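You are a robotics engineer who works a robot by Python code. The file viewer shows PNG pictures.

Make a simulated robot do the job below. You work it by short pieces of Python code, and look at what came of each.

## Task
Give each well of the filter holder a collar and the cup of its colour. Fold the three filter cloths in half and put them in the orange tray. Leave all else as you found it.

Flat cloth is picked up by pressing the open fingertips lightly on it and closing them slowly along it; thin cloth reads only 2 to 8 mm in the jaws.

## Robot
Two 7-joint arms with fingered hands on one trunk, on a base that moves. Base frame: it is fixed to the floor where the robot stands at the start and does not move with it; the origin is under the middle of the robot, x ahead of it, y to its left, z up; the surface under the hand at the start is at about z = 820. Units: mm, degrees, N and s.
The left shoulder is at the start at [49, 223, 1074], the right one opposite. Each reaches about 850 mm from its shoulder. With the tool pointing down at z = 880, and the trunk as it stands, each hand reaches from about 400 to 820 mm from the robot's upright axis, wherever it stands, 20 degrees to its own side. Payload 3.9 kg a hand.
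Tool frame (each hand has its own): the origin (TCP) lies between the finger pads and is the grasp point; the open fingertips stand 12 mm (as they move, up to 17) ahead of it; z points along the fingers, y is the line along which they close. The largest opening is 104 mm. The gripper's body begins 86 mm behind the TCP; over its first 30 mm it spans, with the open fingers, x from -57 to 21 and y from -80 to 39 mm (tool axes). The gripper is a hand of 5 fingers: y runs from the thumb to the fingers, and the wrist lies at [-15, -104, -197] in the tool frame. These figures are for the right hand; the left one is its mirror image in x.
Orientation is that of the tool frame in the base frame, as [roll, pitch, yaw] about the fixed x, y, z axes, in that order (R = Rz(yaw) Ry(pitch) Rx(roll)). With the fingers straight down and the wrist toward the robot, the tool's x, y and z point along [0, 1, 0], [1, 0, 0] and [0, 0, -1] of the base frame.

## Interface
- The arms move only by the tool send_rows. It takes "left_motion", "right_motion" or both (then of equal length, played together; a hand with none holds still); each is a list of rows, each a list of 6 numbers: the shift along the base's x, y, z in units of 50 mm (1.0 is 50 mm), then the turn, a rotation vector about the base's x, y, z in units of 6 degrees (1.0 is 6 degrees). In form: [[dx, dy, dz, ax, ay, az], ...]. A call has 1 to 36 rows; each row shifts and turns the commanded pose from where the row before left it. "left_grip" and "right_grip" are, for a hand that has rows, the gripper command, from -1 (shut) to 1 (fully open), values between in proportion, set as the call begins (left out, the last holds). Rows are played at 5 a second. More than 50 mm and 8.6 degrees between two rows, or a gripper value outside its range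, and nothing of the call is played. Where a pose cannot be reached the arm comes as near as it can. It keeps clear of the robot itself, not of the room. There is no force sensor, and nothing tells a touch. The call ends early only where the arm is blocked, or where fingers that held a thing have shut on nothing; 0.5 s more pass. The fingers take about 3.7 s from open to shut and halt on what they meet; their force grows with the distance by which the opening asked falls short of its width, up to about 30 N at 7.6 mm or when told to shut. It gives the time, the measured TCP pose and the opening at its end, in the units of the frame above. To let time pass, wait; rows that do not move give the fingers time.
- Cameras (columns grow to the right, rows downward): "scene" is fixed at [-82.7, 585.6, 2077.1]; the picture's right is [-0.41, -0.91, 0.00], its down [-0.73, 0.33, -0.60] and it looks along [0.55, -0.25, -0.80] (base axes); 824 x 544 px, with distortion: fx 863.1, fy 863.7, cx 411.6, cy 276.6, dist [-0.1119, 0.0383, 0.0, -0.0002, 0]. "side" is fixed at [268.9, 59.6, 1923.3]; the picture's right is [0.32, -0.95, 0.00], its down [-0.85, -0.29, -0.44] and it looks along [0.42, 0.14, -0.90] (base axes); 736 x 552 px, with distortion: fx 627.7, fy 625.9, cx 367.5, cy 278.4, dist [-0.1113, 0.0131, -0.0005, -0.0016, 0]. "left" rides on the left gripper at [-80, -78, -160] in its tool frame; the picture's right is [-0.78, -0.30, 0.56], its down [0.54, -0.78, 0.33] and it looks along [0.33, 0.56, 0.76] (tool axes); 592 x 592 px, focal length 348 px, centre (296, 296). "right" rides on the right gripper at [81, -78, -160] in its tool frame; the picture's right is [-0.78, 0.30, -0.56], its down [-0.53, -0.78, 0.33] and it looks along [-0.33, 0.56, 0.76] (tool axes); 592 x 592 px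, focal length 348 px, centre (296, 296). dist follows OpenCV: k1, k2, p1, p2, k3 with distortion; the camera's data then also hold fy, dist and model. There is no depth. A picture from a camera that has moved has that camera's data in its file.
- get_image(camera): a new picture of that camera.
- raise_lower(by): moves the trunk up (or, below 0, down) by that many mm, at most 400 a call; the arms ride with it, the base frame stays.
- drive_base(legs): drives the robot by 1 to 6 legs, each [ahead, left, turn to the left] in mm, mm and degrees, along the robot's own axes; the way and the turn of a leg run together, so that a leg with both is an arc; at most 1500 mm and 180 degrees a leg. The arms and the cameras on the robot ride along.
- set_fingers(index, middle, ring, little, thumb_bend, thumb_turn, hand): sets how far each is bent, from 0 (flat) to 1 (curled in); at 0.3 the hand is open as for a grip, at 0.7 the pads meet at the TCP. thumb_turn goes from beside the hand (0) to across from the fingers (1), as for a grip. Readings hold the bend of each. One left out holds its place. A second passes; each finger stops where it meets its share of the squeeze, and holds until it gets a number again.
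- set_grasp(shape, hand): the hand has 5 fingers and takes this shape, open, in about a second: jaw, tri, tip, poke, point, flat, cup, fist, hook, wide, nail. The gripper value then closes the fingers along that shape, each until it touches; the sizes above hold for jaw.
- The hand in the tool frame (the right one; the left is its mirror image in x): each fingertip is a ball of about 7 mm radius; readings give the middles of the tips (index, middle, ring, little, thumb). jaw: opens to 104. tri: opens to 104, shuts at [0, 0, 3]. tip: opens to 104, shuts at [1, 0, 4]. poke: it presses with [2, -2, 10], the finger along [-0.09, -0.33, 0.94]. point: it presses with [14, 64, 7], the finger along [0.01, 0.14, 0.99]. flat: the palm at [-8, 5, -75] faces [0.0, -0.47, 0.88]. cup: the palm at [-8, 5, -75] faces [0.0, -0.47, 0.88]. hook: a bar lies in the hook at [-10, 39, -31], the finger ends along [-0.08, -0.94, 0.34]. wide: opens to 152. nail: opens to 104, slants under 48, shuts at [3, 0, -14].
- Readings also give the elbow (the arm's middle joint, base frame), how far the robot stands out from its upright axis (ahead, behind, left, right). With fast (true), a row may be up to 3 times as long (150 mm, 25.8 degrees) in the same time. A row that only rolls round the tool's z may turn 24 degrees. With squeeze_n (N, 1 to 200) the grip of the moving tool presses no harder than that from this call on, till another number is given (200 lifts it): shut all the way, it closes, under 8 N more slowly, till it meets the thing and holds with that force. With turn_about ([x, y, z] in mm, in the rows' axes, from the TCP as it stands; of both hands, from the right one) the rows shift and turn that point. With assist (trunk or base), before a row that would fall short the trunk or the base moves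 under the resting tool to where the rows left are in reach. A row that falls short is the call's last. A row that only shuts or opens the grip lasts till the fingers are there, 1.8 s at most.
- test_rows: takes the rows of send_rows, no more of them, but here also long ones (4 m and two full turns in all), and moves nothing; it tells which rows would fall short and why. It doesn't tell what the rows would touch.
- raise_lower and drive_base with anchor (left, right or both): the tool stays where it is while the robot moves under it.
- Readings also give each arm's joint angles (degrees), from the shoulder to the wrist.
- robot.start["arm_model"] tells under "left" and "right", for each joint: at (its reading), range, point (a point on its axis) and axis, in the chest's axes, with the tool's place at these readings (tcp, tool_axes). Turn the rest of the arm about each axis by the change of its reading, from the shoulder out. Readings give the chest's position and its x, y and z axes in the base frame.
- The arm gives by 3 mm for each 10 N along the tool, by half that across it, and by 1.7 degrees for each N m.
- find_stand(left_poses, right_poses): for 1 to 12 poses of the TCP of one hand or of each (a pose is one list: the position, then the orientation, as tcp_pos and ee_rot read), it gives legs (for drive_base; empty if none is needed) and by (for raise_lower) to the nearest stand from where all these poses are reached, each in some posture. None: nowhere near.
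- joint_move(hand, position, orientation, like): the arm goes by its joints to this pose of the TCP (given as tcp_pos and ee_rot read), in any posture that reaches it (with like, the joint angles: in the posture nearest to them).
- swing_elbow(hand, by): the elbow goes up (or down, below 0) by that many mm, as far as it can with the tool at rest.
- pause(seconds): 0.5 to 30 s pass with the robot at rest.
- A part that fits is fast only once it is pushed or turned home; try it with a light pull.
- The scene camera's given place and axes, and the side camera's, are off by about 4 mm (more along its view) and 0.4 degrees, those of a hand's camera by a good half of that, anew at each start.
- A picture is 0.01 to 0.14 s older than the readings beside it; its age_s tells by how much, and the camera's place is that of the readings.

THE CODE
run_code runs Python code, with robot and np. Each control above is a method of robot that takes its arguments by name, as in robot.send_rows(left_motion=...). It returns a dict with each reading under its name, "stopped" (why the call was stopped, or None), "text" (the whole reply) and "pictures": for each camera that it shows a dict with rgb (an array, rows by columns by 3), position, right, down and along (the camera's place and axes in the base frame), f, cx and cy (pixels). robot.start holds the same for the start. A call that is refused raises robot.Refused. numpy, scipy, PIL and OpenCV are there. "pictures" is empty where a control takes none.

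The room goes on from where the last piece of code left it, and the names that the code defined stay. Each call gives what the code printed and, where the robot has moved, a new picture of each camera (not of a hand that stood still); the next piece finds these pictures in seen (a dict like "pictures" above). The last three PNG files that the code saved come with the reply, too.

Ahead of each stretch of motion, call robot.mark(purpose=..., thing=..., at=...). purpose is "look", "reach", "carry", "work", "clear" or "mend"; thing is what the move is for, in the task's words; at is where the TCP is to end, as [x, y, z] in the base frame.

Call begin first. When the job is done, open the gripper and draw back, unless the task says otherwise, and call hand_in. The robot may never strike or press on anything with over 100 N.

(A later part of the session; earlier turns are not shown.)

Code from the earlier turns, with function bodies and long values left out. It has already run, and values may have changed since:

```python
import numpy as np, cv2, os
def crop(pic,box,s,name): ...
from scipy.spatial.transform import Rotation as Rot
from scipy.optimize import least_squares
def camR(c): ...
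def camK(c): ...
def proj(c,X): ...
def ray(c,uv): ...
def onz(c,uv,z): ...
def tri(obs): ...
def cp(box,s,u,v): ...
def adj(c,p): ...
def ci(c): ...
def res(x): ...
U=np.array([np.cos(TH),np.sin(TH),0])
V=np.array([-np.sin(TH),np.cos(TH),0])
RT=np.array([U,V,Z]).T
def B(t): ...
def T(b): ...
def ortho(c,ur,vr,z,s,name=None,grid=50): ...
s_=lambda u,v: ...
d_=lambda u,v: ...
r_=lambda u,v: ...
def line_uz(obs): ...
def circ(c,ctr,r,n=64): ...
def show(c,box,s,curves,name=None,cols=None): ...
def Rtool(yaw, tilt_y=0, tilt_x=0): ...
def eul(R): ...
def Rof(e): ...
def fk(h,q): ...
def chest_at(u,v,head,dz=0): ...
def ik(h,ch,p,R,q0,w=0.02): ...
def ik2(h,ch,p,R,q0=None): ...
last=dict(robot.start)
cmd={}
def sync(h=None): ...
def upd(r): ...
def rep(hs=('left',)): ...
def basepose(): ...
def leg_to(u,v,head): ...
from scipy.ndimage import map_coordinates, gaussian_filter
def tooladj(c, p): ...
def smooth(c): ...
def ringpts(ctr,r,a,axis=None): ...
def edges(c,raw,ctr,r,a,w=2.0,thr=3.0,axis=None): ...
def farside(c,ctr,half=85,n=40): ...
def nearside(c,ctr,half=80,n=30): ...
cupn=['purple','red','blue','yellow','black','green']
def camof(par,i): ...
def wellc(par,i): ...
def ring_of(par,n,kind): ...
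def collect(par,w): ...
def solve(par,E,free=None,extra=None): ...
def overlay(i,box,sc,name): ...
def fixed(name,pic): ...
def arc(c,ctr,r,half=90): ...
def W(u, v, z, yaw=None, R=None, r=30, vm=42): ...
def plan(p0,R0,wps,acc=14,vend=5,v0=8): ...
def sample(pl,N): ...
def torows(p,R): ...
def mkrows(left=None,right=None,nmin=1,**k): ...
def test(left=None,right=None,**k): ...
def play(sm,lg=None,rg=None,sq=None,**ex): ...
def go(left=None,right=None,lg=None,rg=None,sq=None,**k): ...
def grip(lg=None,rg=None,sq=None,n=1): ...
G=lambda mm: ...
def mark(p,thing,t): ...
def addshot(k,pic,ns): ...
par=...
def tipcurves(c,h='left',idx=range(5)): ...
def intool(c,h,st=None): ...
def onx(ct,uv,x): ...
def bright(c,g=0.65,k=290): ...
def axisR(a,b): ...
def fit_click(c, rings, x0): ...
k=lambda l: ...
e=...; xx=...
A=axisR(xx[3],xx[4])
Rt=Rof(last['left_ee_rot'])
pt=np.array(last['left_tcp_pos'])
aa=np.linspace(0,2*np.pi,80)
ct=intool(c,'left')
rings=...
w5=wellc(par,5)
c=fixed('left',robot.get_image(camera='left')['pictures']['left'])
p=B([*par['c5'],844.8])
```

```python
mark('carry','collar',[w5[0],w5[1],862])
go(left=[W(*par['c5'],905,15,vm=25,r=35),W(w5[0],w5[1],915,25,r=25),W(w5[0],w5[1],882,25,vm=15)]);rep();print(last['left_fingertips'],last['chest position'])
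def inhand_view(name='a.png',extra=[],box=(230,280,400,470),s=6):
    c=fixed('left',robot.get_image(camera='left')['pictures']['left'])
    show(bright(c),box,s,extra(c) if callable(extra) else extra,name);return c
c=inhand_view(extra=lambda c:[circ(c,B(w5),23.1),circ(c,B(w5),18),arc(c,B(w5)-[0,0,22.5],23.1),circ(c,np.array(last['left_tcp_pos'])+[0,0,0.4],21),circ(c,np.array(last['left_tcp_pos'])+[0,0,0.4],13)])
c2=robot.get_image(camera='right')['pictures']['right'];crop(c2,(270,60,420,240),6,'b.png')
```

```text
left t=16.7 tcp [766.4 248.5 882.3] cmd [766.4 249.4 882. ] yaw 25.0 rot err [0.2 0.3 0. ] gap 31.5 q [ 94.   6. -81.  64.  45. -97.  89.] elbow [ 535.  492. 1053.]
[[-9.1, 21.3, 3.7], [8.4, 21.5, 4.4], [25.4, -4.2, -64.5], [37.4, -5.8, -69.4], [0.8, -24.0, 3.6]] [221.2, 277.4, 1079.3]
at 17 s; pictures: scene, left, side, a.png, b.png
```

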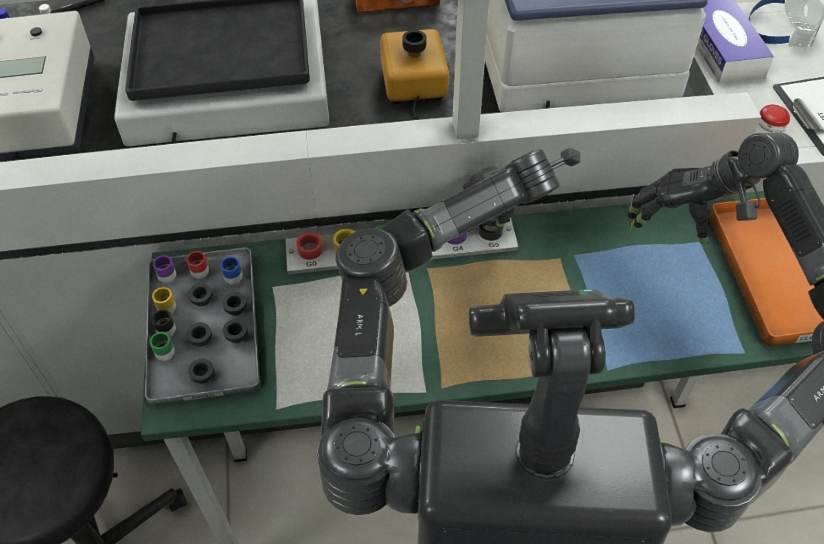

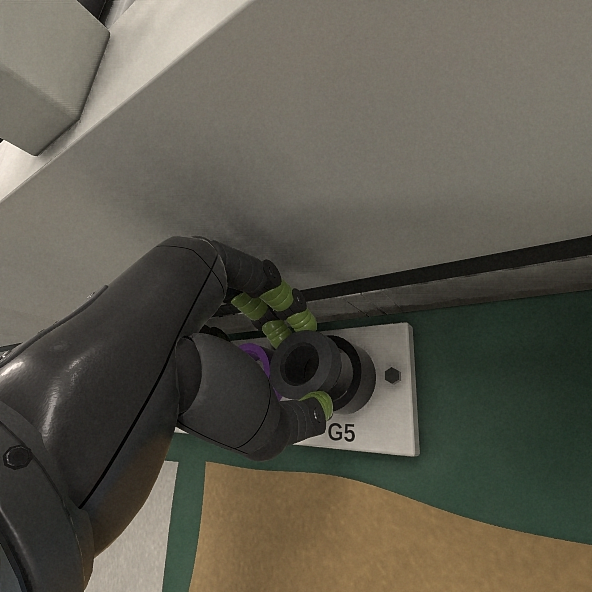

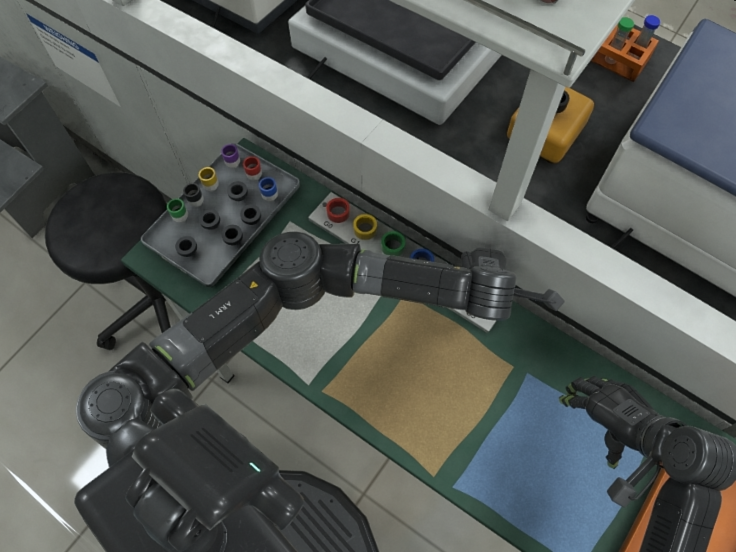

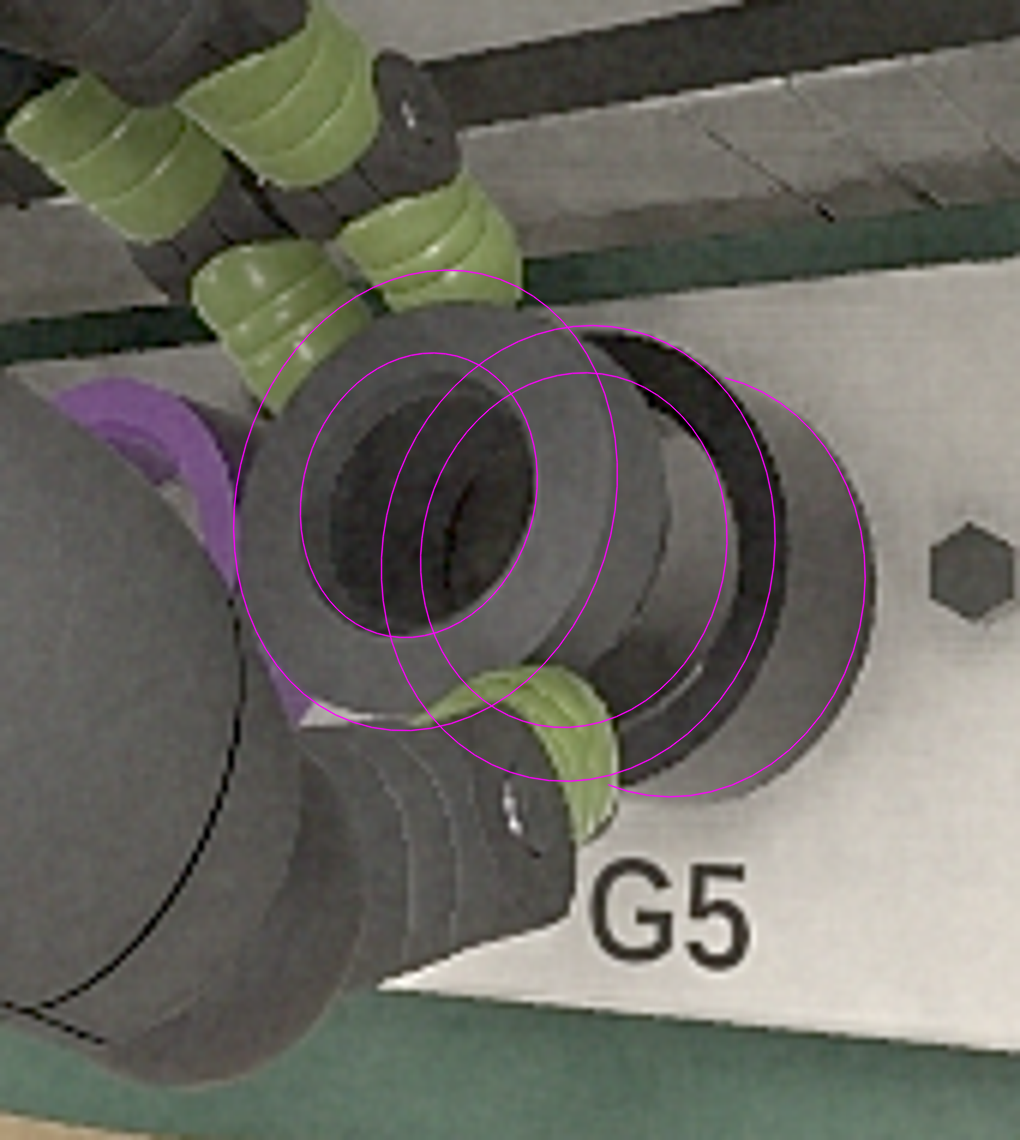

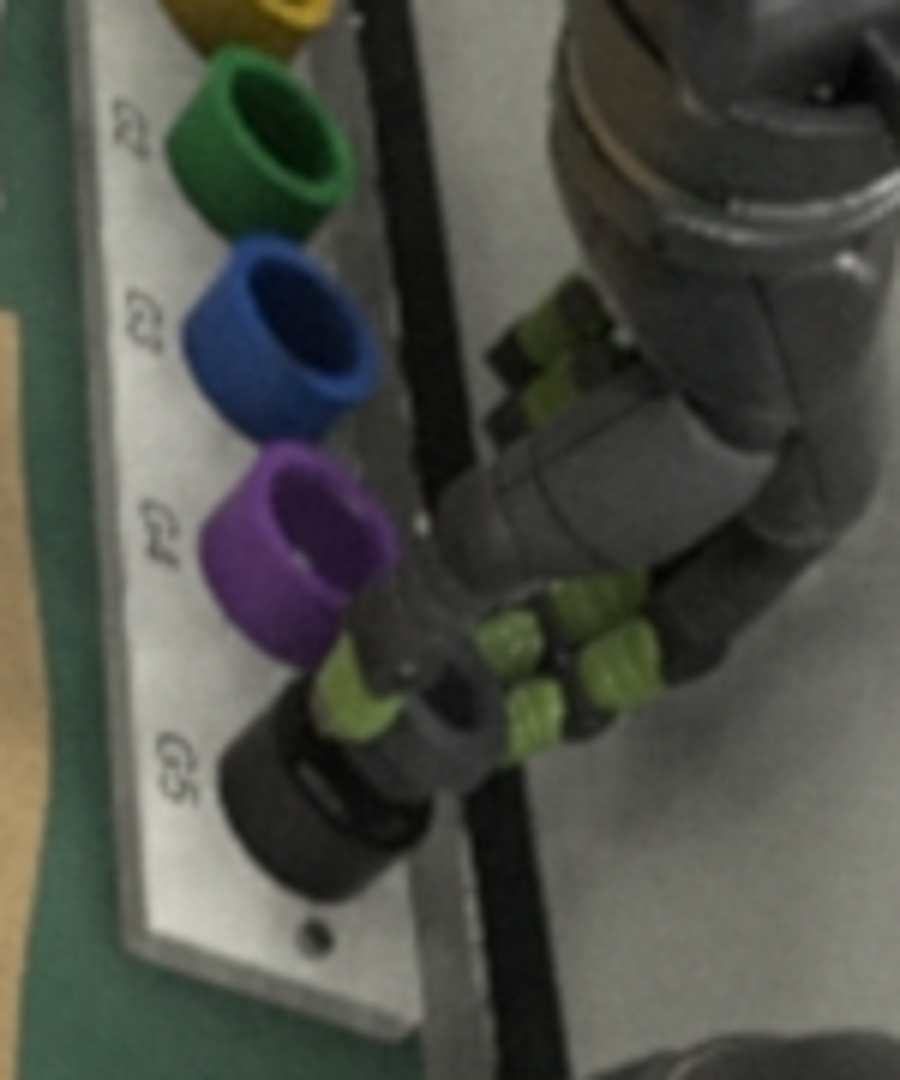

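```python
def fit_well(c,i,z=None):
    p=wellc(par,i).copy()
    for w in (2.5,1.2):
        Es=[]
        for dz,r,half in ((par['wr'][2],23.1,65),(0,23.1,55)):
            ctr=B(p-[0,0,dz]); a=nearside(c,ctr,half,40); a=a-np.radians(0)
            Es.append((dz,r)+edges(c,c,ctr,r,a,w))
        def f(x):
            return np.concatenate([((proj(c,ringpts(B([x[0],x[1],p[2]-dz]),r,a))-q)*n).sum(1) for dz,r,a,q,n in Es])
        s=least_squares(f,p[:2],loss='soft_l1',f_scale=0.3);p[:2]=s.x
    return p,np.median(np.abs(s.fun)),len(s.fun)
def oval(x,rad,dz,a):
    # x: centre (3), y scale, x scale, tilt about x, tilt about y  (tool frame)
    A=Rot.from_rotvec(np.radians([x[5],x[6],0])).as_matrix()
    return x[:3]+np.c_[rad*x[4]*np.cos(a),rad*x[3]*np.sin(a),dz+0*a]@A.T
def fit_oval(c,x0,specs,prior,ws=(3,1.5,1.0),h='left'):
    ct=intool(c,h);im=smooth(c);x=np.array(x0,float)
    for w in ws:
        Es=[]
        for rad,dz,a0,a1 in specs:
            a=np.radians(np.arange(a0,a1,4.));p=proj(ct,oval(x,rad,dz,a));t=proj(ct,oval(x,rad,dz,a+1e-3))-p;t/=np.linalg.norm(t,axis=1,keepdims=True);n=np.c_[t[:,1],-t[:,0]]
            ss=np.arange(-w-.5,w+.51,.125);prof=0
            for o in(-1.5,-.75,0,.75,1.5):
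                q=p[:,None]+n[:,None]*ss[None,:,None]+t[:,None]*o
                prof=prof+np.stack([map_coordinates(im[...,k],[q[...,1],q[...,0]],order=1) for k in range(3)],-1)/5
            g=gaussian_filter(np.linalg.norm(prof[:,8:]-prof[:,:-8],axis=2),(0,1.5));s2=ss[4:-4];k=g.argmax(1);ok=(k>0)&(k<len(s2)-1)&(g.max(1)>3)
            Es.append((rad,dz,a[ok],(p+n*s2[k][:,None])[ok],n[ok]))
        def f(y): return np.r_[np.concatenate([((proj(ct,oval(y,rad,dz,a))-q)*n).sum(1) for rad,dz,a,q,n in Es]),(y-x0)/np.array(prior)*0.5]
        s=least_squares(f,x,loss='soft_l1',f_scale=0.4);x=s.x
    aa=np.linspace(0,2*np.pi,70)
    return x,np.median(np.abs(s.fun)),[proj(ct,oval(x,rad,dz,np.radians(np.arange(a0,a1,4.)))) for rad,dz,a0,a1 in specs]
pw,e,n=fit_well(c,5);print(pw,e,n,w5)
COL=[(13,0,0,360),(21,0,15,135),(21,0,190,245),(21,10,190,245)]
xo,e,cv_=fit_oval(c,np.array([0,-0.5,-0.4,0.86,1.0,0,0]),COL,[3,3,0.5,0.1,0.05,3,3]);print(np.round(xo,2).tolist(),e)
show(bright(c),(230,280,400,470),6,cv_+[arc(c,B(pw),23.1),arc(c,B(pw)-[0,0,22.4],23.1),arc(c,B(pw),18)],'a.png');
```

```text
[765.3 248.1 853.1] 0.17207745724286025 80 [766.4 249.4 853.1]
[0.45, -0.83, -0.43, 0.89, 1.0, 0.68, 0.01] 0.13396952360805187
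at 17 s; pictures: a.png
```

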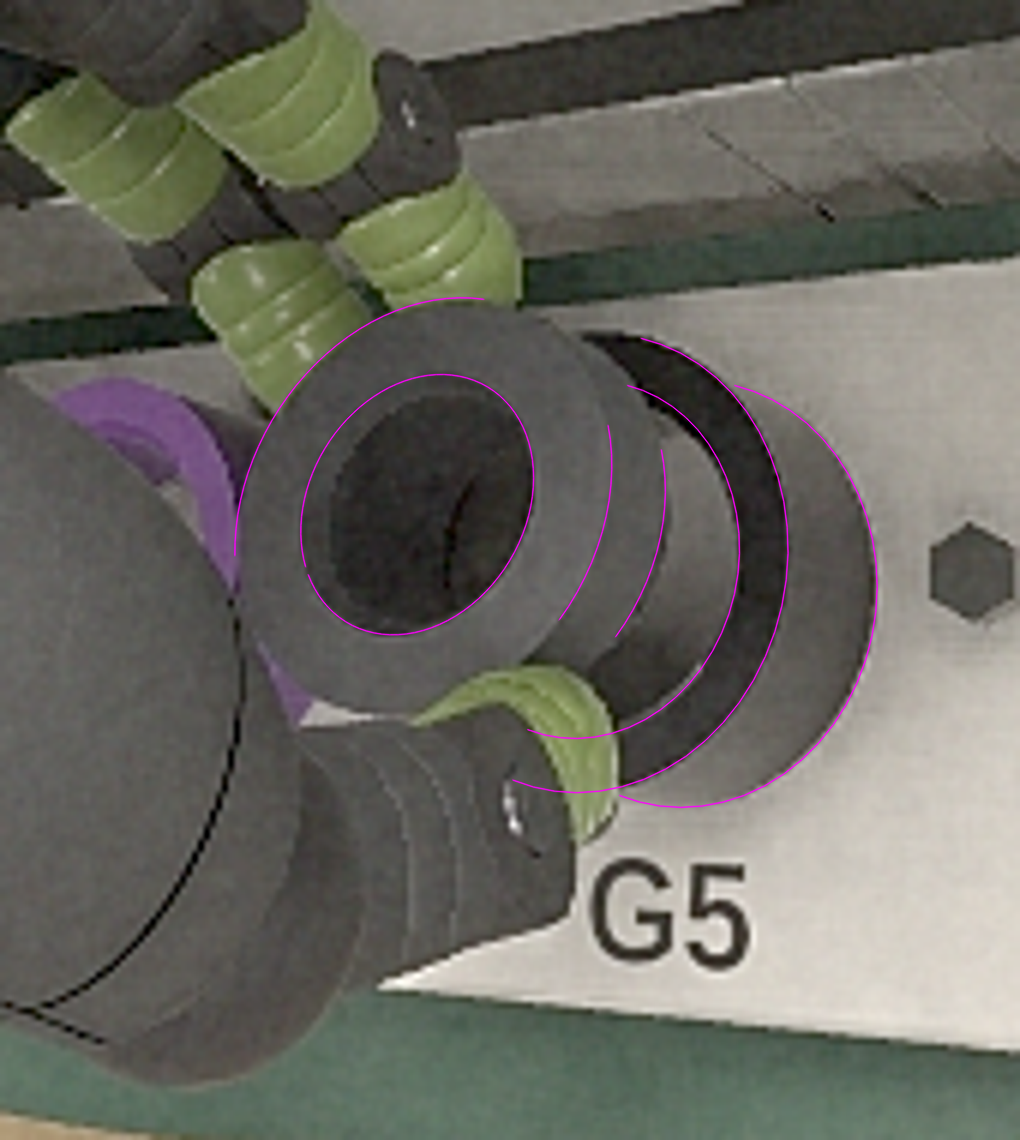

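```python
sync('left')
go(left=[W(766.4,248.2,861.0,25,vm=6)],vend=3,v0=5);rep();print(last['left_fingertips'])
c=fixed('left',robot.get_image(camera='left')['pictures']['left'])
pw,e,n=fit_well(c,5);print(pw,e,n)
xo2,e,cv_=fit_oval(c,np.array([0.45,-0.8,-1.5,0.89,1.0,0,0]),COL,[0.5,0.5,3,0.1,0.05,3,3]);print(np.round(xo2,2).tolist(),e)
show(bright(c),(230,280,400,470),6,cv_+[arc(c,B(pw),23.1),arc(c,B(pw)-[0,0,22.4],23.1)],'a.png');
c2=robot.get_image(camera='right')['pictures']['right'];crop(bright(c2),(280,130,380,230),9,'b.png')
```

```text
left t=17.8 tcp [767.  249.  864.8] cmd [766.4 248.2 861. ] yaw 25.0 rot err [-0.  -0.4  0. ] gap 31.9 q [ 92.   6. -81.  64.  43. -95.  90.] elbow [ 533.  493. 1043.]
[[-9.1, 21.3, 3.7], [9.8, 22.0, 3.5], [25.4, -4.2, -64.5], [37.4, -5.8, -69.4], [0.8, -24.0, 3.6]]
[765.5 248.1 853.1] 0.13926535103366858 65
[0.49, -0.9, -0.39, 0.89, 1.0, 0.47, 1.59] 0.12375569433103667
at 18 s; pictures: scene, left, side, a.png, b.png
```

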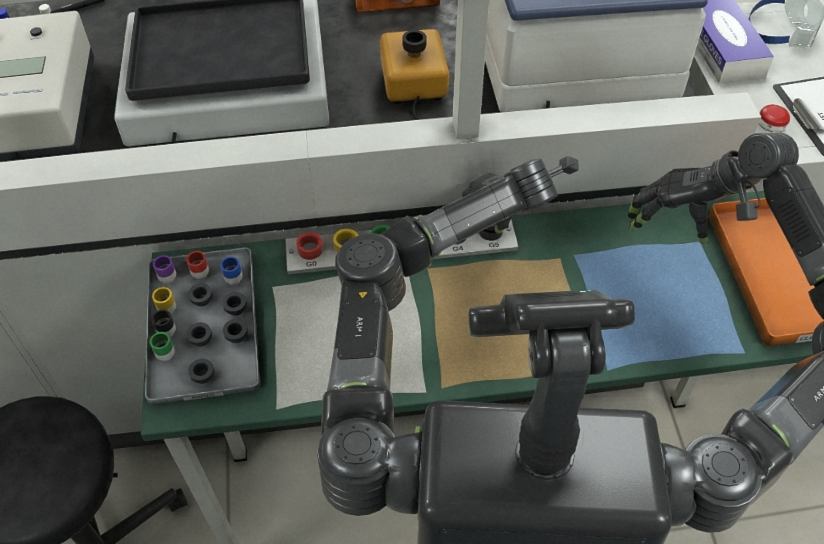

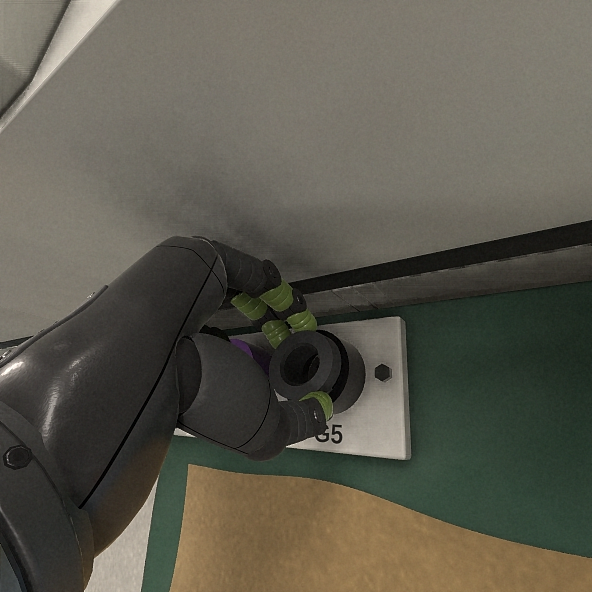

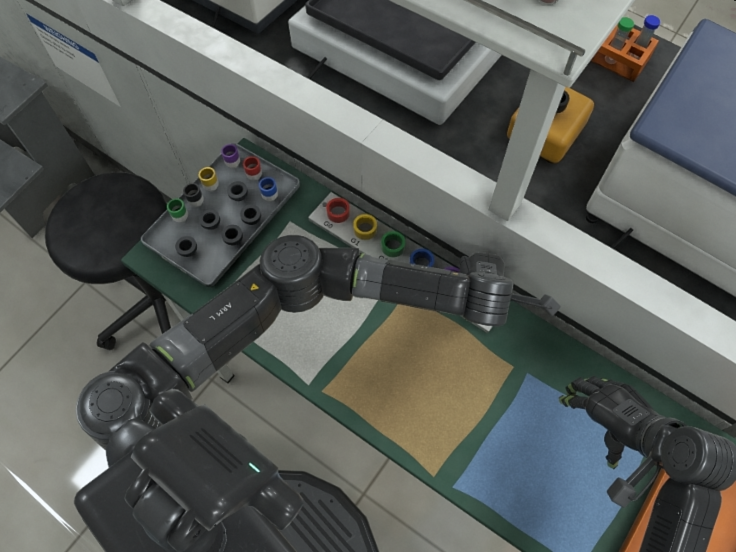

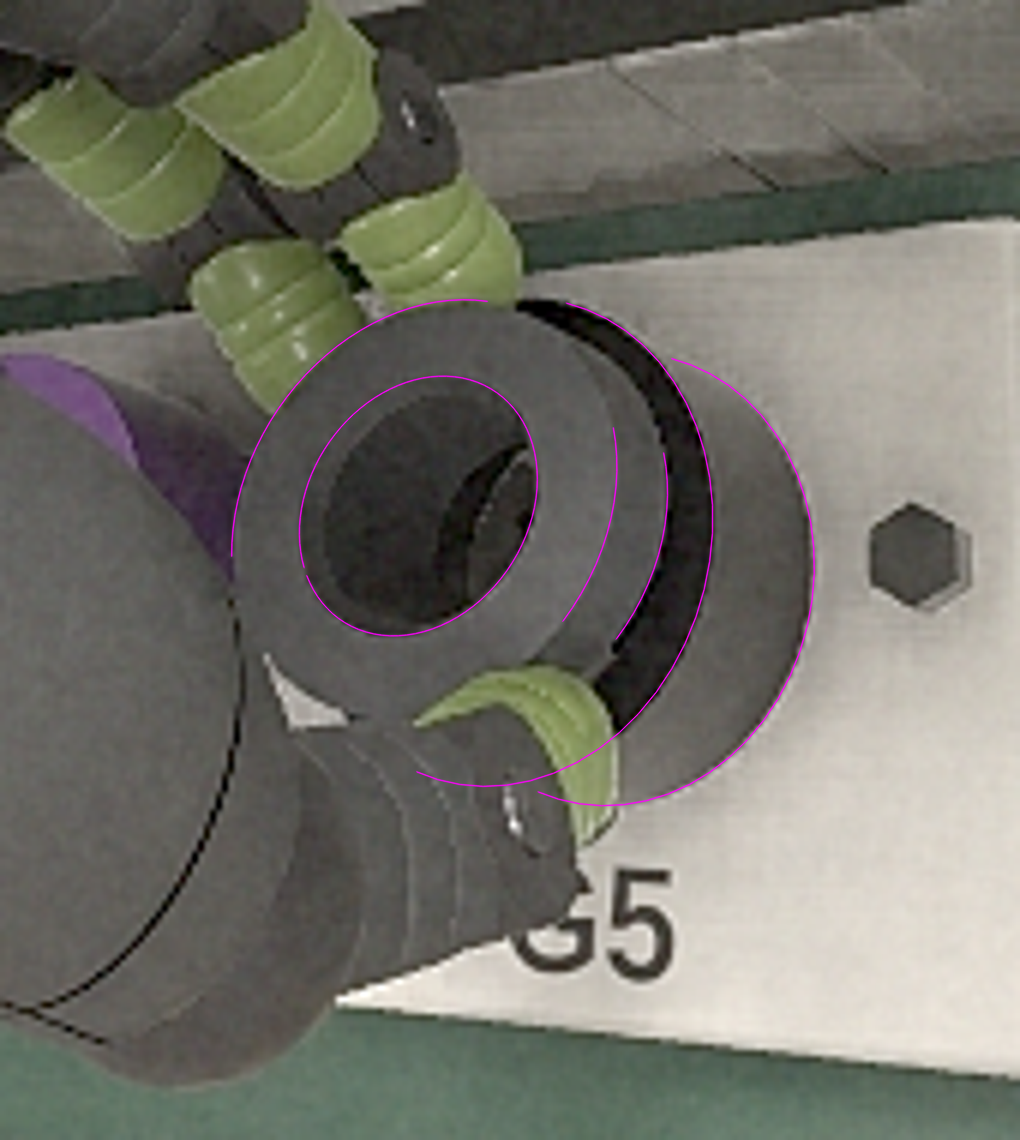

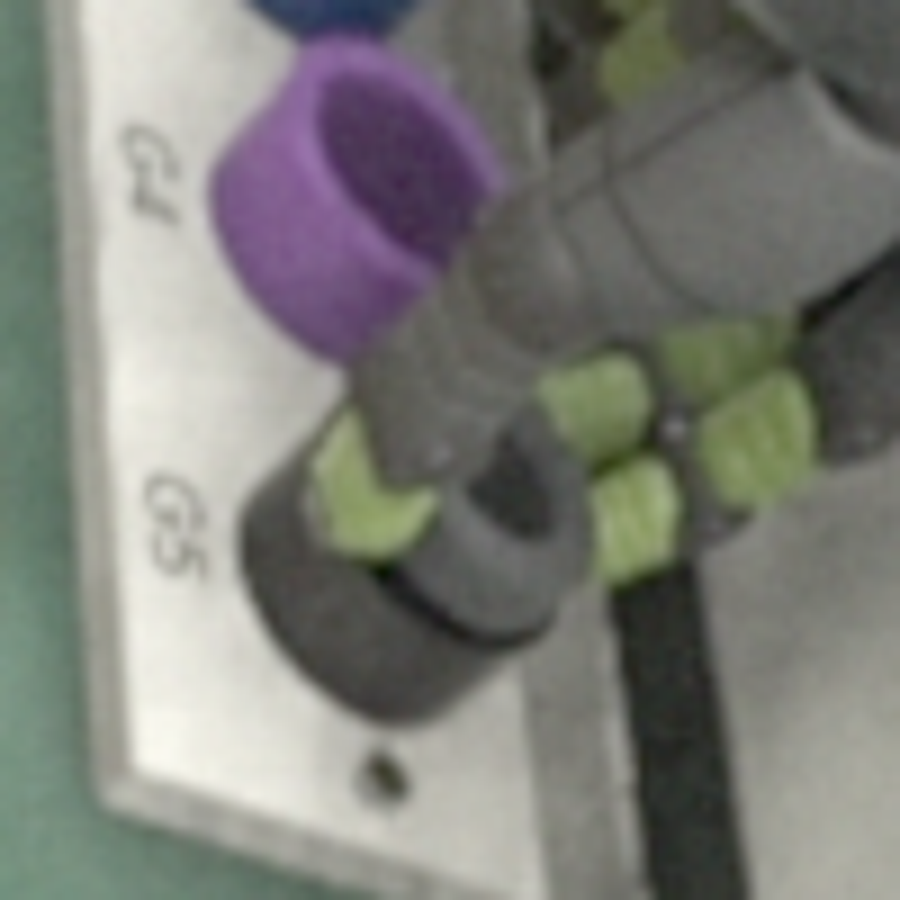

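```python
mark('clear','collar',[766.4,248.2,865])
go(left=[W(766.0,248.2,865.0,25,vm=6)],lg=G(52),nmin=4);rep();print(last['left_fingertips'])
c=fixed('left',robot.get_image(camera='left')['pictures']['left'])
pw,e,n=fit_well(c,5);print(pw,e,n)
def seat(c,pw,z0=863.,R=[(13,0,0,360),(21,0,15,135),(21,0,190,245)],ws=(3,1.5,1.0)):
    Rt=Rof(last['left_ee_rot']);pt=np.array(last['left_tcp_pos'])
    x0=np.r_[Rt.T@(B([pw[0],pw[1],z0])-pt),1,1,0,0]
    x,e,cv_=fit_oval(c,x0,R,[0.5,0.5,3,0.03,0.03,2,2],ws)
    print('top centre',T(pt+Rt@x[:3]),'scales/tilts',np.round(x[3:],2).tolist(),'err %.2f'%e);return cv_
cv_=seat(c,pw)
show(bright(c),(230,280,400,470),6,cv_+[arc(c,B(pw),23.1),arc(c,B(pw)-[0,0,22.4],23.1),arc(c,B(pw),21)],'a.png');
c2=robot.get_image(camera='right')['pictures']['right'];crop(bright(c2),(280,130,380,230),9,'b.png')
```

```text
left t=19.1 tcp [765.8 248.5 864.8] cmd [766.  248.2 865. ] yaw 24.9 rot err [ 0.1 -0.1 -0.1] gap 51.3 q [ 92.   6. -81.  64.  44. -96.  90.] elbow [ 533.  493. 1043.]
[[-8.7, 33.0, 3.9], [9.1, 33.9, 4.1], [25.3, -7.4, -60.0], [37.2, -8.0, -66.1], [-0.3, -33.9, 3.2]]
[766.7 248.9 853.1] 0.33493915486442055 53
top centre [765.6 248.6 862.3] scales/tilts [1.08, 1.01, 1.26, -1.09] err 0.29
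at 19 s; pictures: scene, left, side, a.png, b.png
```

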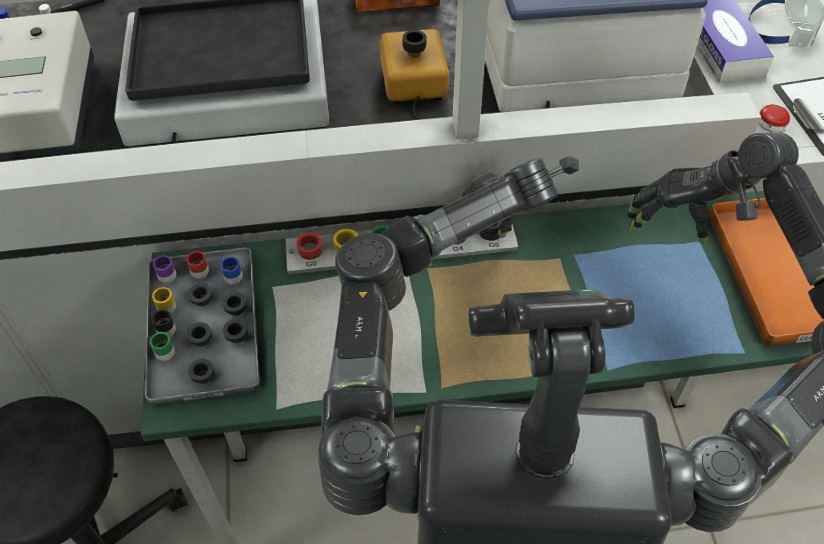

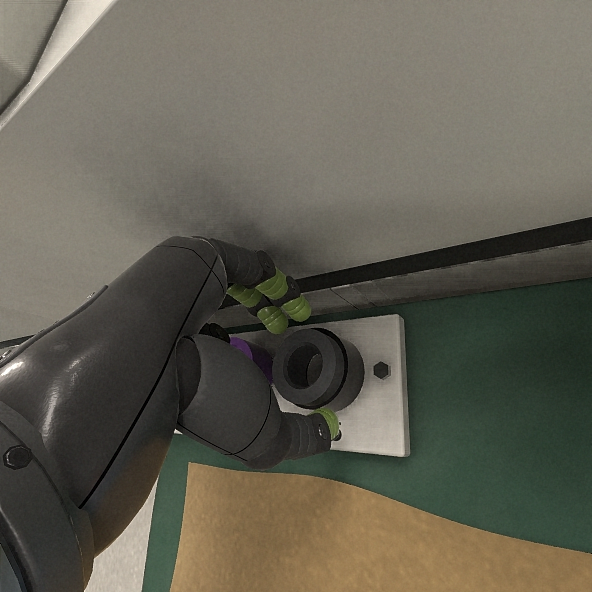

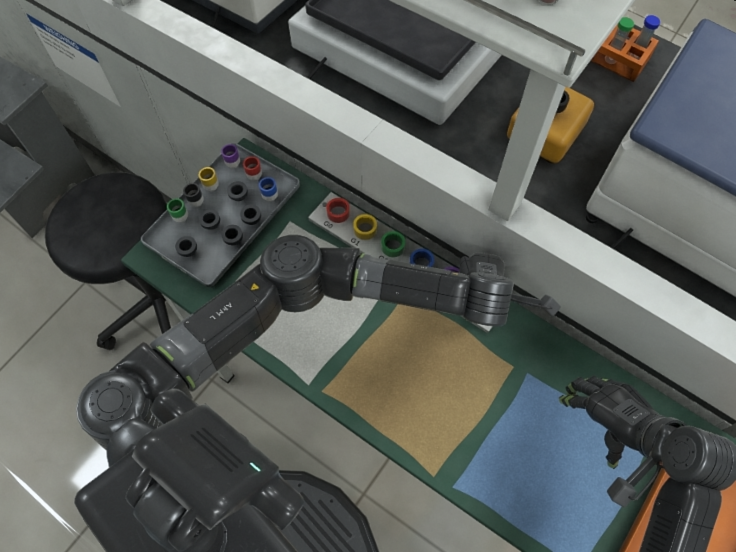

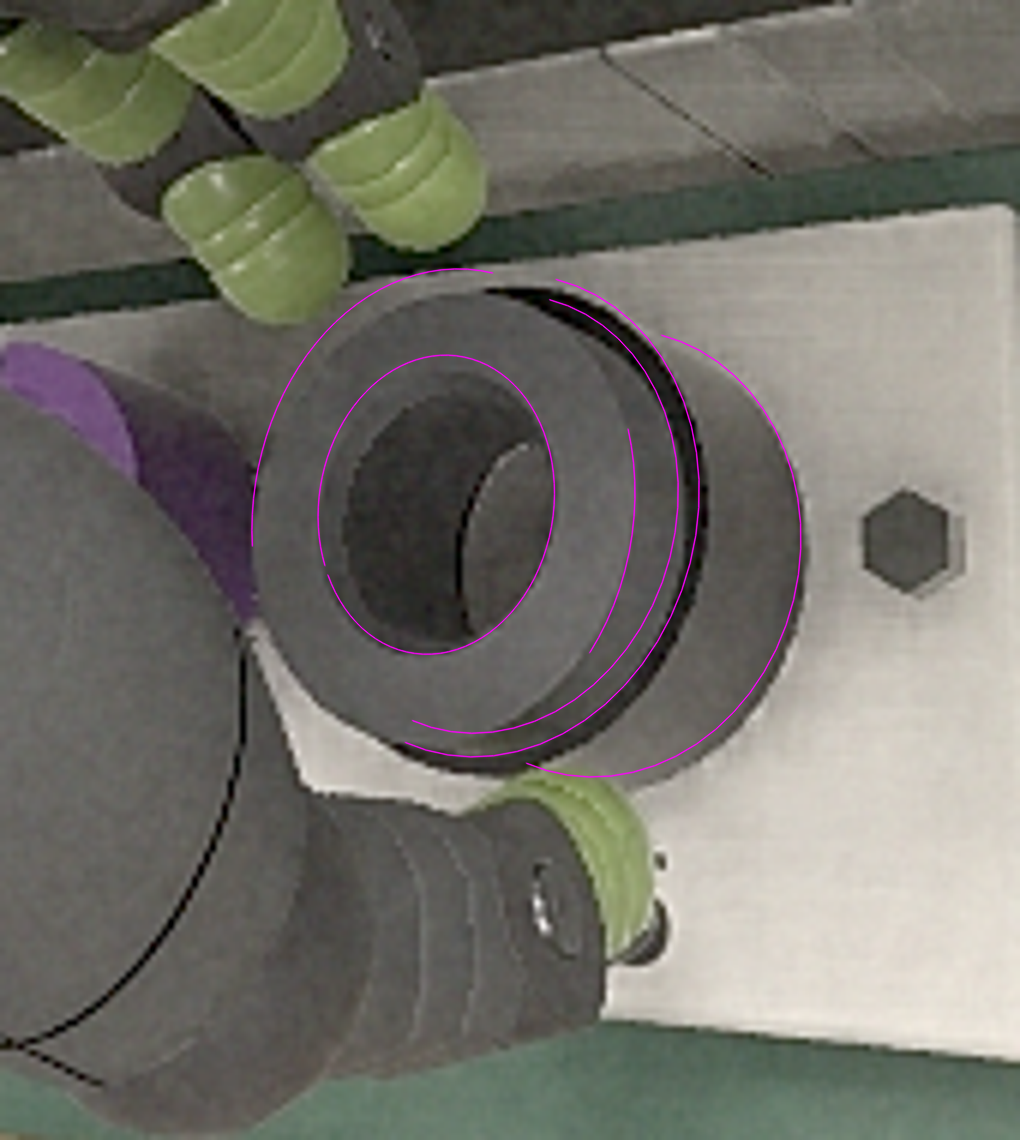

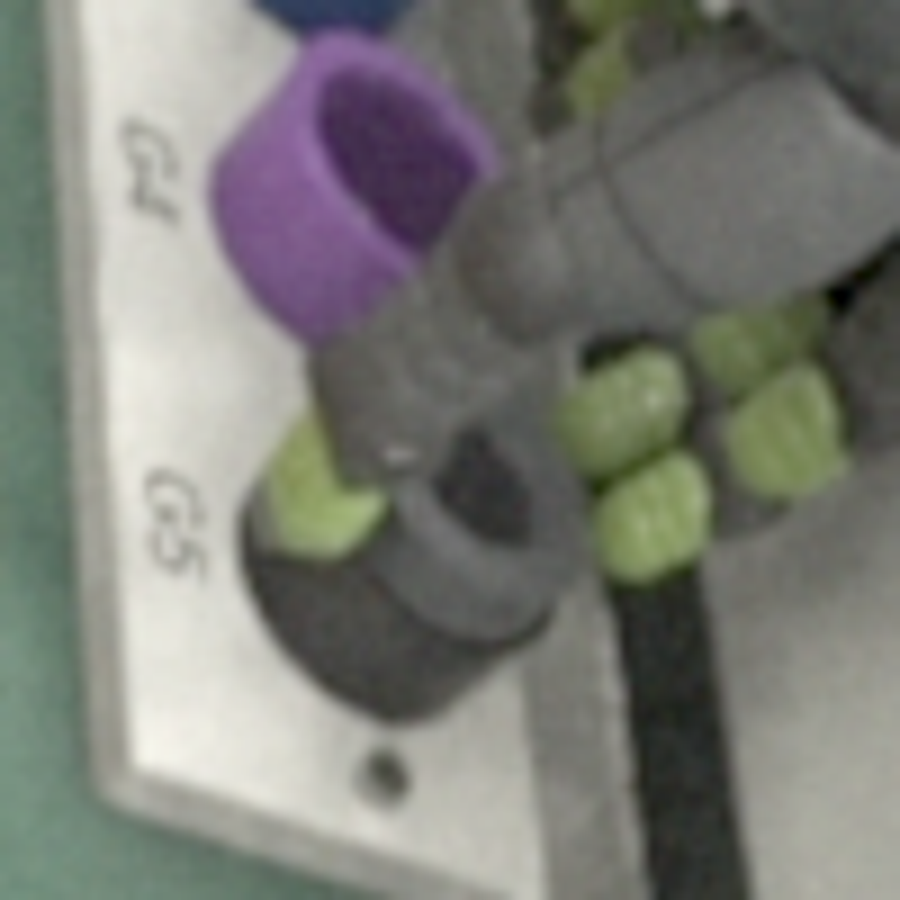

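```python
pw=np.array([765.4,248.1,853.1])
show(bright(c),(250,300,390,430),8,[arc(c,B(pw),23.1),arc(c,B(pw)-[0,0,22.4],23.1),arc(c,B(pw),21),circ(c,B(pw)+[0,0,10],21),circ(c,B(pw)+[0,0,10],13),circ(c,B(pw)+[0,0,8],11)],'a.png');
```

```text
at 19 s; pictures: a.png
```

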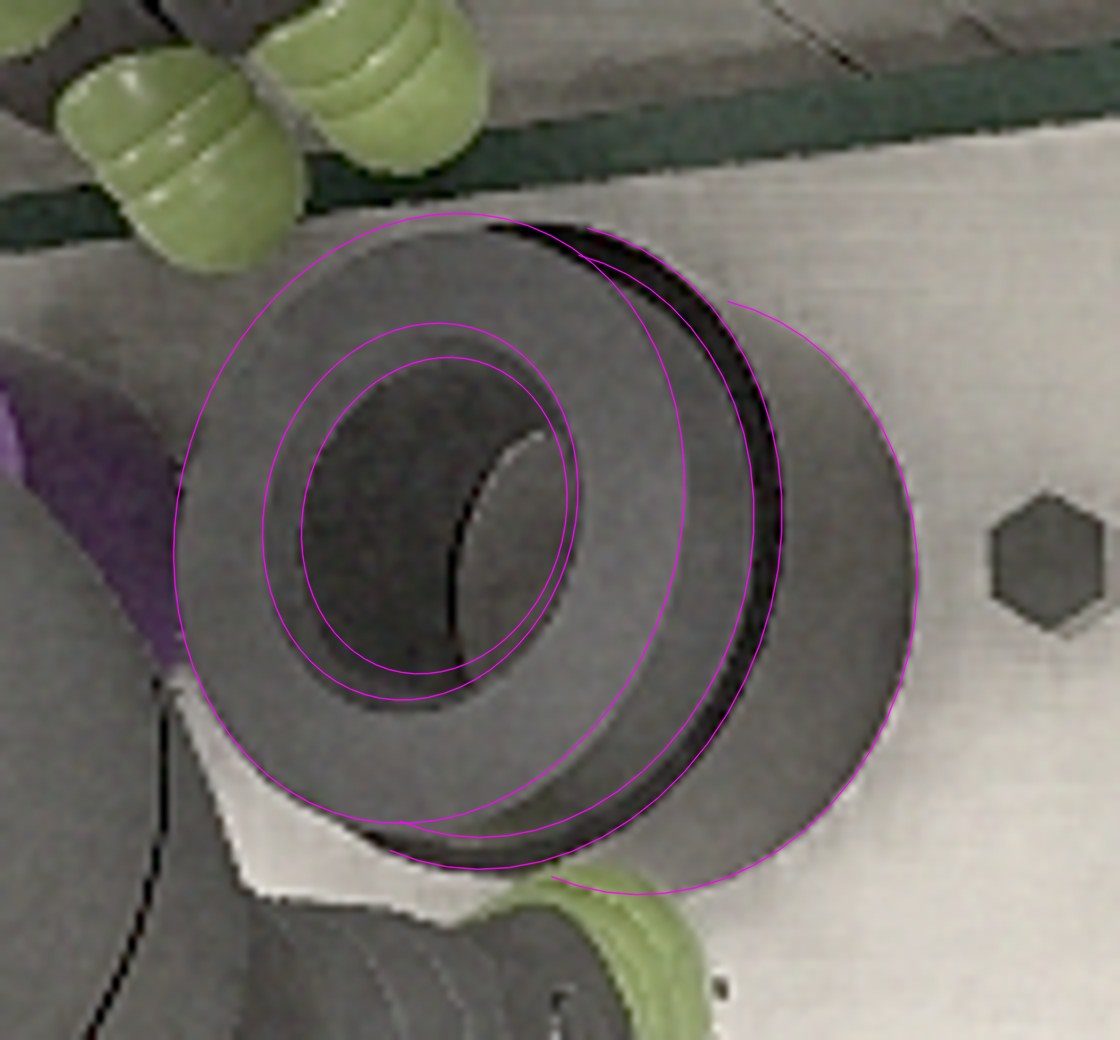

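```python
def handballs(g):
    yf=g/2+7;d=54-g
    chains=[[((-8.6,yf,4),7),((-9,yf+5,-8),8),((-10,43-d*.15,-32.5),9),((-12,22,-68),11)],
            [((9.5,yf,4),7),((10,yf+11,-6),8),((11,55-d*.28,-33),9),((11,32,-72),11)],
            [((0,-yf-1,3),8),((0,-43+d*.3,-21.6),10),((0,-35,-60),15)],
            [((27,28,-70),10),((27,15,-33),9),((25,-6,-45),8),((25,-7,-60),7)],[((42,22,-75),10),((42,12,-45),9),((37,-7,-62),7)]]
    out=[]
    for ch in chains:
        for (a,ra),(b,rb) in zip(ch,ch[1:]):
            for t in np.linspace(0,1,6): out.append([*(np.array(a)*(1-t)+np.array(b)*t),ra*(1-t)+rb*t])
    return np.array(out)
def clearance(p,yaw,g,objs,rim=True):
    hb=handballs(g);X=T(B(p)+hb[:,:3]@Rtool(yaw).T);r=hb[:,3];res={}
    for n,(c,rad,top) in objs.items():
        dr=np.maximum(np.hypot(*(X[:,:2]-c).T)-rad,0);dz=np.maximum(X[:,2]-top,0);res[n]=(np.hypot(dr,dz)-r).min()
    if rim:
        dd=np.maximum(np.min(np.abs(np.c_[X[:,0]-487,X[:,0]-785,X[:,1]-694,X[:,1]-881]),1)-1.5,0)
        res['rim']=(np.hypot(dd,np.maximum(X[:,2]-835.5,0))-r).min()
    res['wall']=(np.where(X[:,2]<1015,828-X[:,0],99)-r).min()
    n=min(res,key=res.get);return res[n],n
objs={n:(par[n],17,872.5) for n in cupn};objs.update({'c%d'%i:(par['c%d'%i],21,845) for i in range(5)})
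for n in ['c4','c3','c2','c1','c0','black','purple','blue','green','yellow','red']:
    o=objs.pop(n);z=845.5 if n[0]=='c' else 864;g=50 if n[0]=='c' else 44
    print(n,' '.join('%d:%.0f(%s)'%(y,*clearance([*par[n],z],y,g,objs)) for y in range(-75,76,15)))
```

```text
c4 -75:22(rim) -60:14(rim) -45:8(rim) -30:3(rim) -15:1(rim) 0:0(rim) 15:1(rim) 30:3(rim) 45:1(green) 60:8(green) 75:12(green)
c3 -75:-1(rim) -60:-1(rim) -45:0(rim) -30:-4(c1) -15:-7(c1) 0:-5(c1) 15:-5(c1) 30:-2(c1) 45:4(rim) 60:-2(c2) 75:-5(c2)
c2 -75:-2(green) -60:-3(green) -45:3(green) -30:12(green) -15:10(black) 0:7(black) 15:7(black) 30:5(black) 45:-8(black) 60:-9(black) 75:-8(black)
c1 -75:-1(rim) -60:-1(rim) -45:1(rim) -30:-3(blue) -15:-9(blue) 0:-9(blue) 15:-5(blue) 30:-1(blue) 45:-1(c0) 60:-1(c0) 75:-1(rim)
c0 -75:-8(blue) -60:-7(blue) -45:-0(blue) -30:-6(red) -15:-9(red) 0:-9(red) 15:-9(red) 30:-7(red) 45:2(red) 60:9(yellow) 75:-4(yellow)
black -75:16(yellow) -60:8(yellow) -45:-0(yellow) -30:-8(yellow) -15:-9(green) 0:-9(green) 15:-9(green) 30:-8(yellow) 45:-1(yellow) 60:8(yellow) 75:16(yellow)
purple -75:-1(red) -60:2(red) -45:8(red) -30:17(red) -15:12(yellow) 0:9(yellow) 15:11(yellow) 30:17(yellow) 45:18(rim) 60:9(red) 75:2(red)
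blue -75:14(red) -60:18(rim) -45:19(rim) -30:21(rim) -15:24(red) 0:21(red) 15:19(red) 30:8(red) 45:-1(red) 60:-3(red) 75:2(red)
green -75:18(rim) -60:18(rim) -45:19(rim) -30:21(rim) -15:23(yellow) 0:24(rim) 15:20(rim) 30:18(rim) 45:18(rim) 60:18(rim) 75:18(rim)
yellow -75:18(rim) -60:18(rim) -45:19(rim) -30:21(rim) -15:25(rim) 0:24(rim) 15:21(rim) 30:18(rim) 45:18(rim) 60:18(rim) 75:18(rim)
red -75:28(rim) -60:24(rim) -45:21(rim) -30:20(rim) -15:20(rim) 0:21(rim) 15:20(rim) 30:20(rim) 45:22(rim) 60:24(rim) 75:29(rim)
at 19 s; pictures: none, as the robot has not moved
```

```python
def hold(sm,n,end=0):
    out={}
    for h,(p,R) in sm.items():
        M=R.as_matrix();out[h]=(np.r_[np.repeat(p[:1],n,0),p,np.repeat(p[-1:],end,0)],Rot.from_matrix(np.r_[np.repeat(M[:1],n,0),M,np.repeat(M[-1:],end,0)]))
    return out
def here(h='left'): return T(cmd[h][0])
def yawnow(h='left'):
    R=RT.T@cmd[h][1];return np.degrees(np.arctan2(R[1,1],R[0,1]))
def reach_part(n,yaw,z,gap,thing,zup=None,zover=None,pre=0):
    p=par[n];h=here();zup=max(h[2]+35,908) if zup is None else zup; zover=905 if zover is None else zover
    wps=[W(h[0],h[1],zup,yawnow(),vm=30,r=22),W(p[0],p[1],zover,yaw,r=22),W(p[0],p[1],z,yaw,vm=20)]
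    sm=hold(mkrows(left=wps),pre)
    t=robot.test_rows(left_motion=torows(*sm['left']))['text']
    assert t.startswith('every row'),t
    mark('reach',thing,[p[0],p[1],z]);play(sm,lg=G(gap));rep()
def look_part(n,name='a.png'):
    c=fixed('left',robot.get_image(camera='left')['pictures']['left'])
    top,rads=(844.8,(21,13)) if n[0]=='c' else (872.4,(16.6,13.4))
    show(bright(c),(230,280,400,470),5,[circ(c,B([*par[n],top]),r) for r in rads],name);return c
sync('left')
reach_part('c4',22,845.5,51,'collar');look_part('c4');
```

```text
left t=24.7 tcp [525.8 786.9 846. ] cmd [526.  786.5 845.5] yaw 21.9 rot err [-0.3  0.1 -0.1] gap 51.1 q [ 85. 117. -88. 129.  57. -55.  58.] elbow [ 143.  863. 1103.]
at 25 s; pictures: scene, left, side, a.png
```

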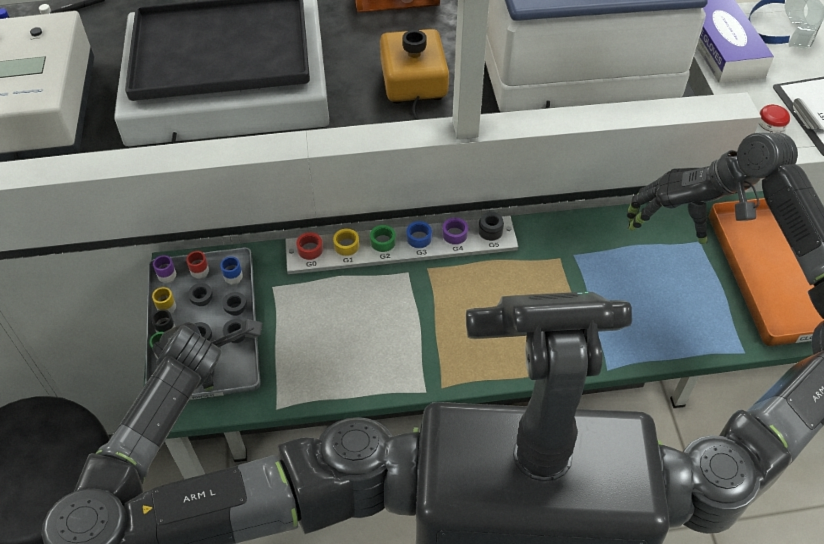

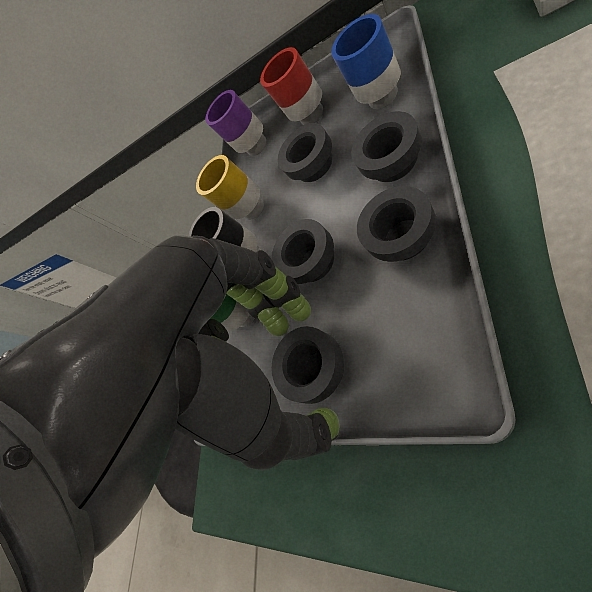

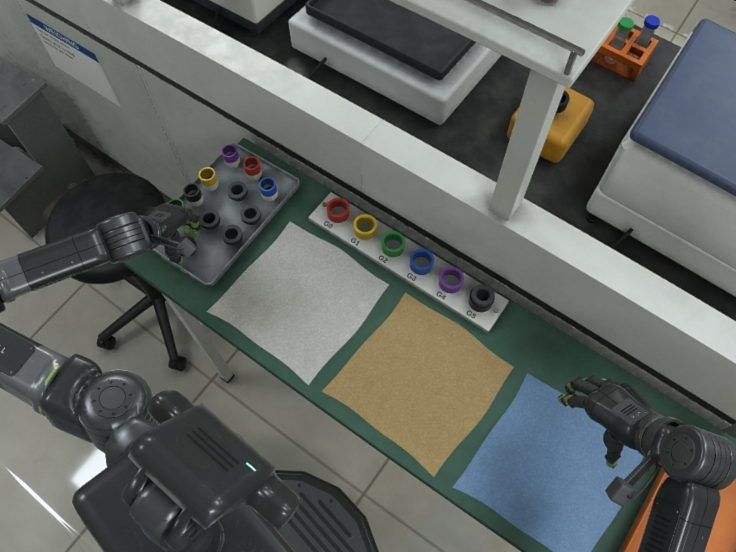

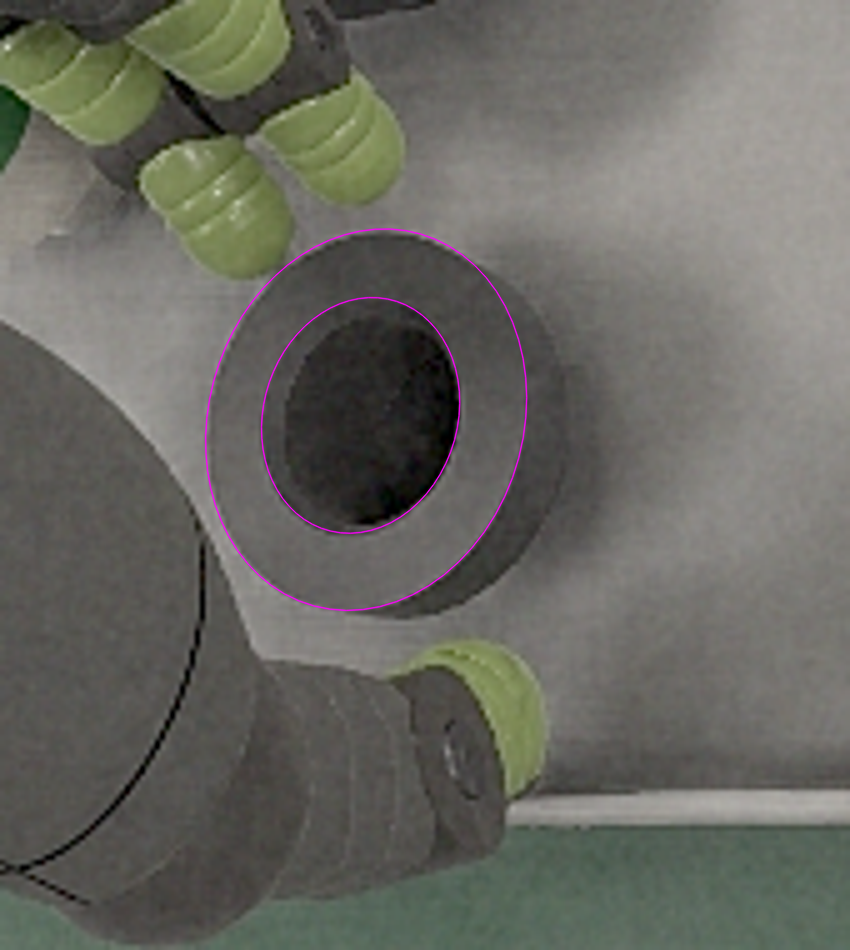

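```python
par['well'][[0,1]]+=[-0.7,-0.8]
def carry_to(i,zh,thing,zend,zup=905,zover=912,off=(0,0),yaw=25):
    h=here();w=wellc(par,i)
    wps=[W(h[0],h[1],zup,yawnow(),vm=25,r=min(30,(zup-h[2])*0.45)),W(w[0]+off[0],w[1]+off[1],zover,yaw,r=18),W(w[0]+off[0],w[1]+off[1],zh,yaw,vm=16)]
    sm=mkrows(left=wps)
    t=robot.test_rows(left_motion=torows(*sm['left']))['text']
    assert t.startswith('every row'),t
    mark('carry',thing,[w[0],w[1],zend]);play(sm);rep()
def hover_collar(i,name='a.png'):
    c=fixed('left',robot.get_image(camera='left')['pictures']['left'])
    pw,e,n=fit_well(c,i)
    xo,e2,cv_=fit_oval(c,np.array([0.3,-0.6,ztop_tool,0.93,1.0,0,0]),COL,[3,3,0.4,0.1,0.05,3,3])
    Rt=Rof(last['left_ee_rot']);pt=np.array(last['left_tcp_pos'])
    bot=T(pt+Rt@oval(xo,0,22,np.zeros(1))[0]);d=pw[:2]-bot[:2]
    print('well',pw,'(model',wellc(par,i),') err %.2f n=%d'%(e,n),'| collar',np.round(xo,2).tolist(),'err %.2f'%e2,'| shift',d)
    show(bright(c),(230,280,400,470),5,cv_+[arc(c,B(pw),23.1),arc(c,B(pw)-[0,0,22.4],23.1),arc(c,B(pw),18)],name)
    return pw,xo,d
grip(lg=G(35),sq=4);rep();print(last['left_fingertips'])
ztop_tool=last['left_tcp_pos'][2]-844.8
assert 31<last['left_finger_gap']<42
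carry_to(4,882,'collar',864.5,off=(0.8,0))
pw,xo,d=hover_collar(4)
```

```text
left t=26.0 tcp [526.2 786.9 845.9] cmd [526.  786.5 845.5] yaw 21.8 rot err [-0.3  0.1 -0.2] gap 35.2 q [ 85. 117. -88. 129.  57. -55.  58.] elbow [ 143.  863. 1103.]
[[-8.1, 23.8, 4.3], [8.9, 22.8, 4.3], [23.4, -7.3, -61.5], [36.7, -7.4, -67.5], [0.7, -25.9, 3.2]]
left t=30.8 tcp [767.6 317.4 881.7] cmd [766.7 316.5 882. ] yaw 25.1 rot err [-0.2 -0.2  0.1] gap 34.8 q [ 92.  18. -79.  77.  45. -98.  89.] elbow [ 537.  562. 1044.]
well [765.6 316.  853.1] (model [765.9 316.5 853.1] ) err 0.18 n=80 | collar [-0.88, -1.63, 1.15, 0.97, 1.0, 1.55, 0.06] err 0.11 | shift [-0.5  0.3]
at 31 s; pictures: scene, left, side, a.png
```

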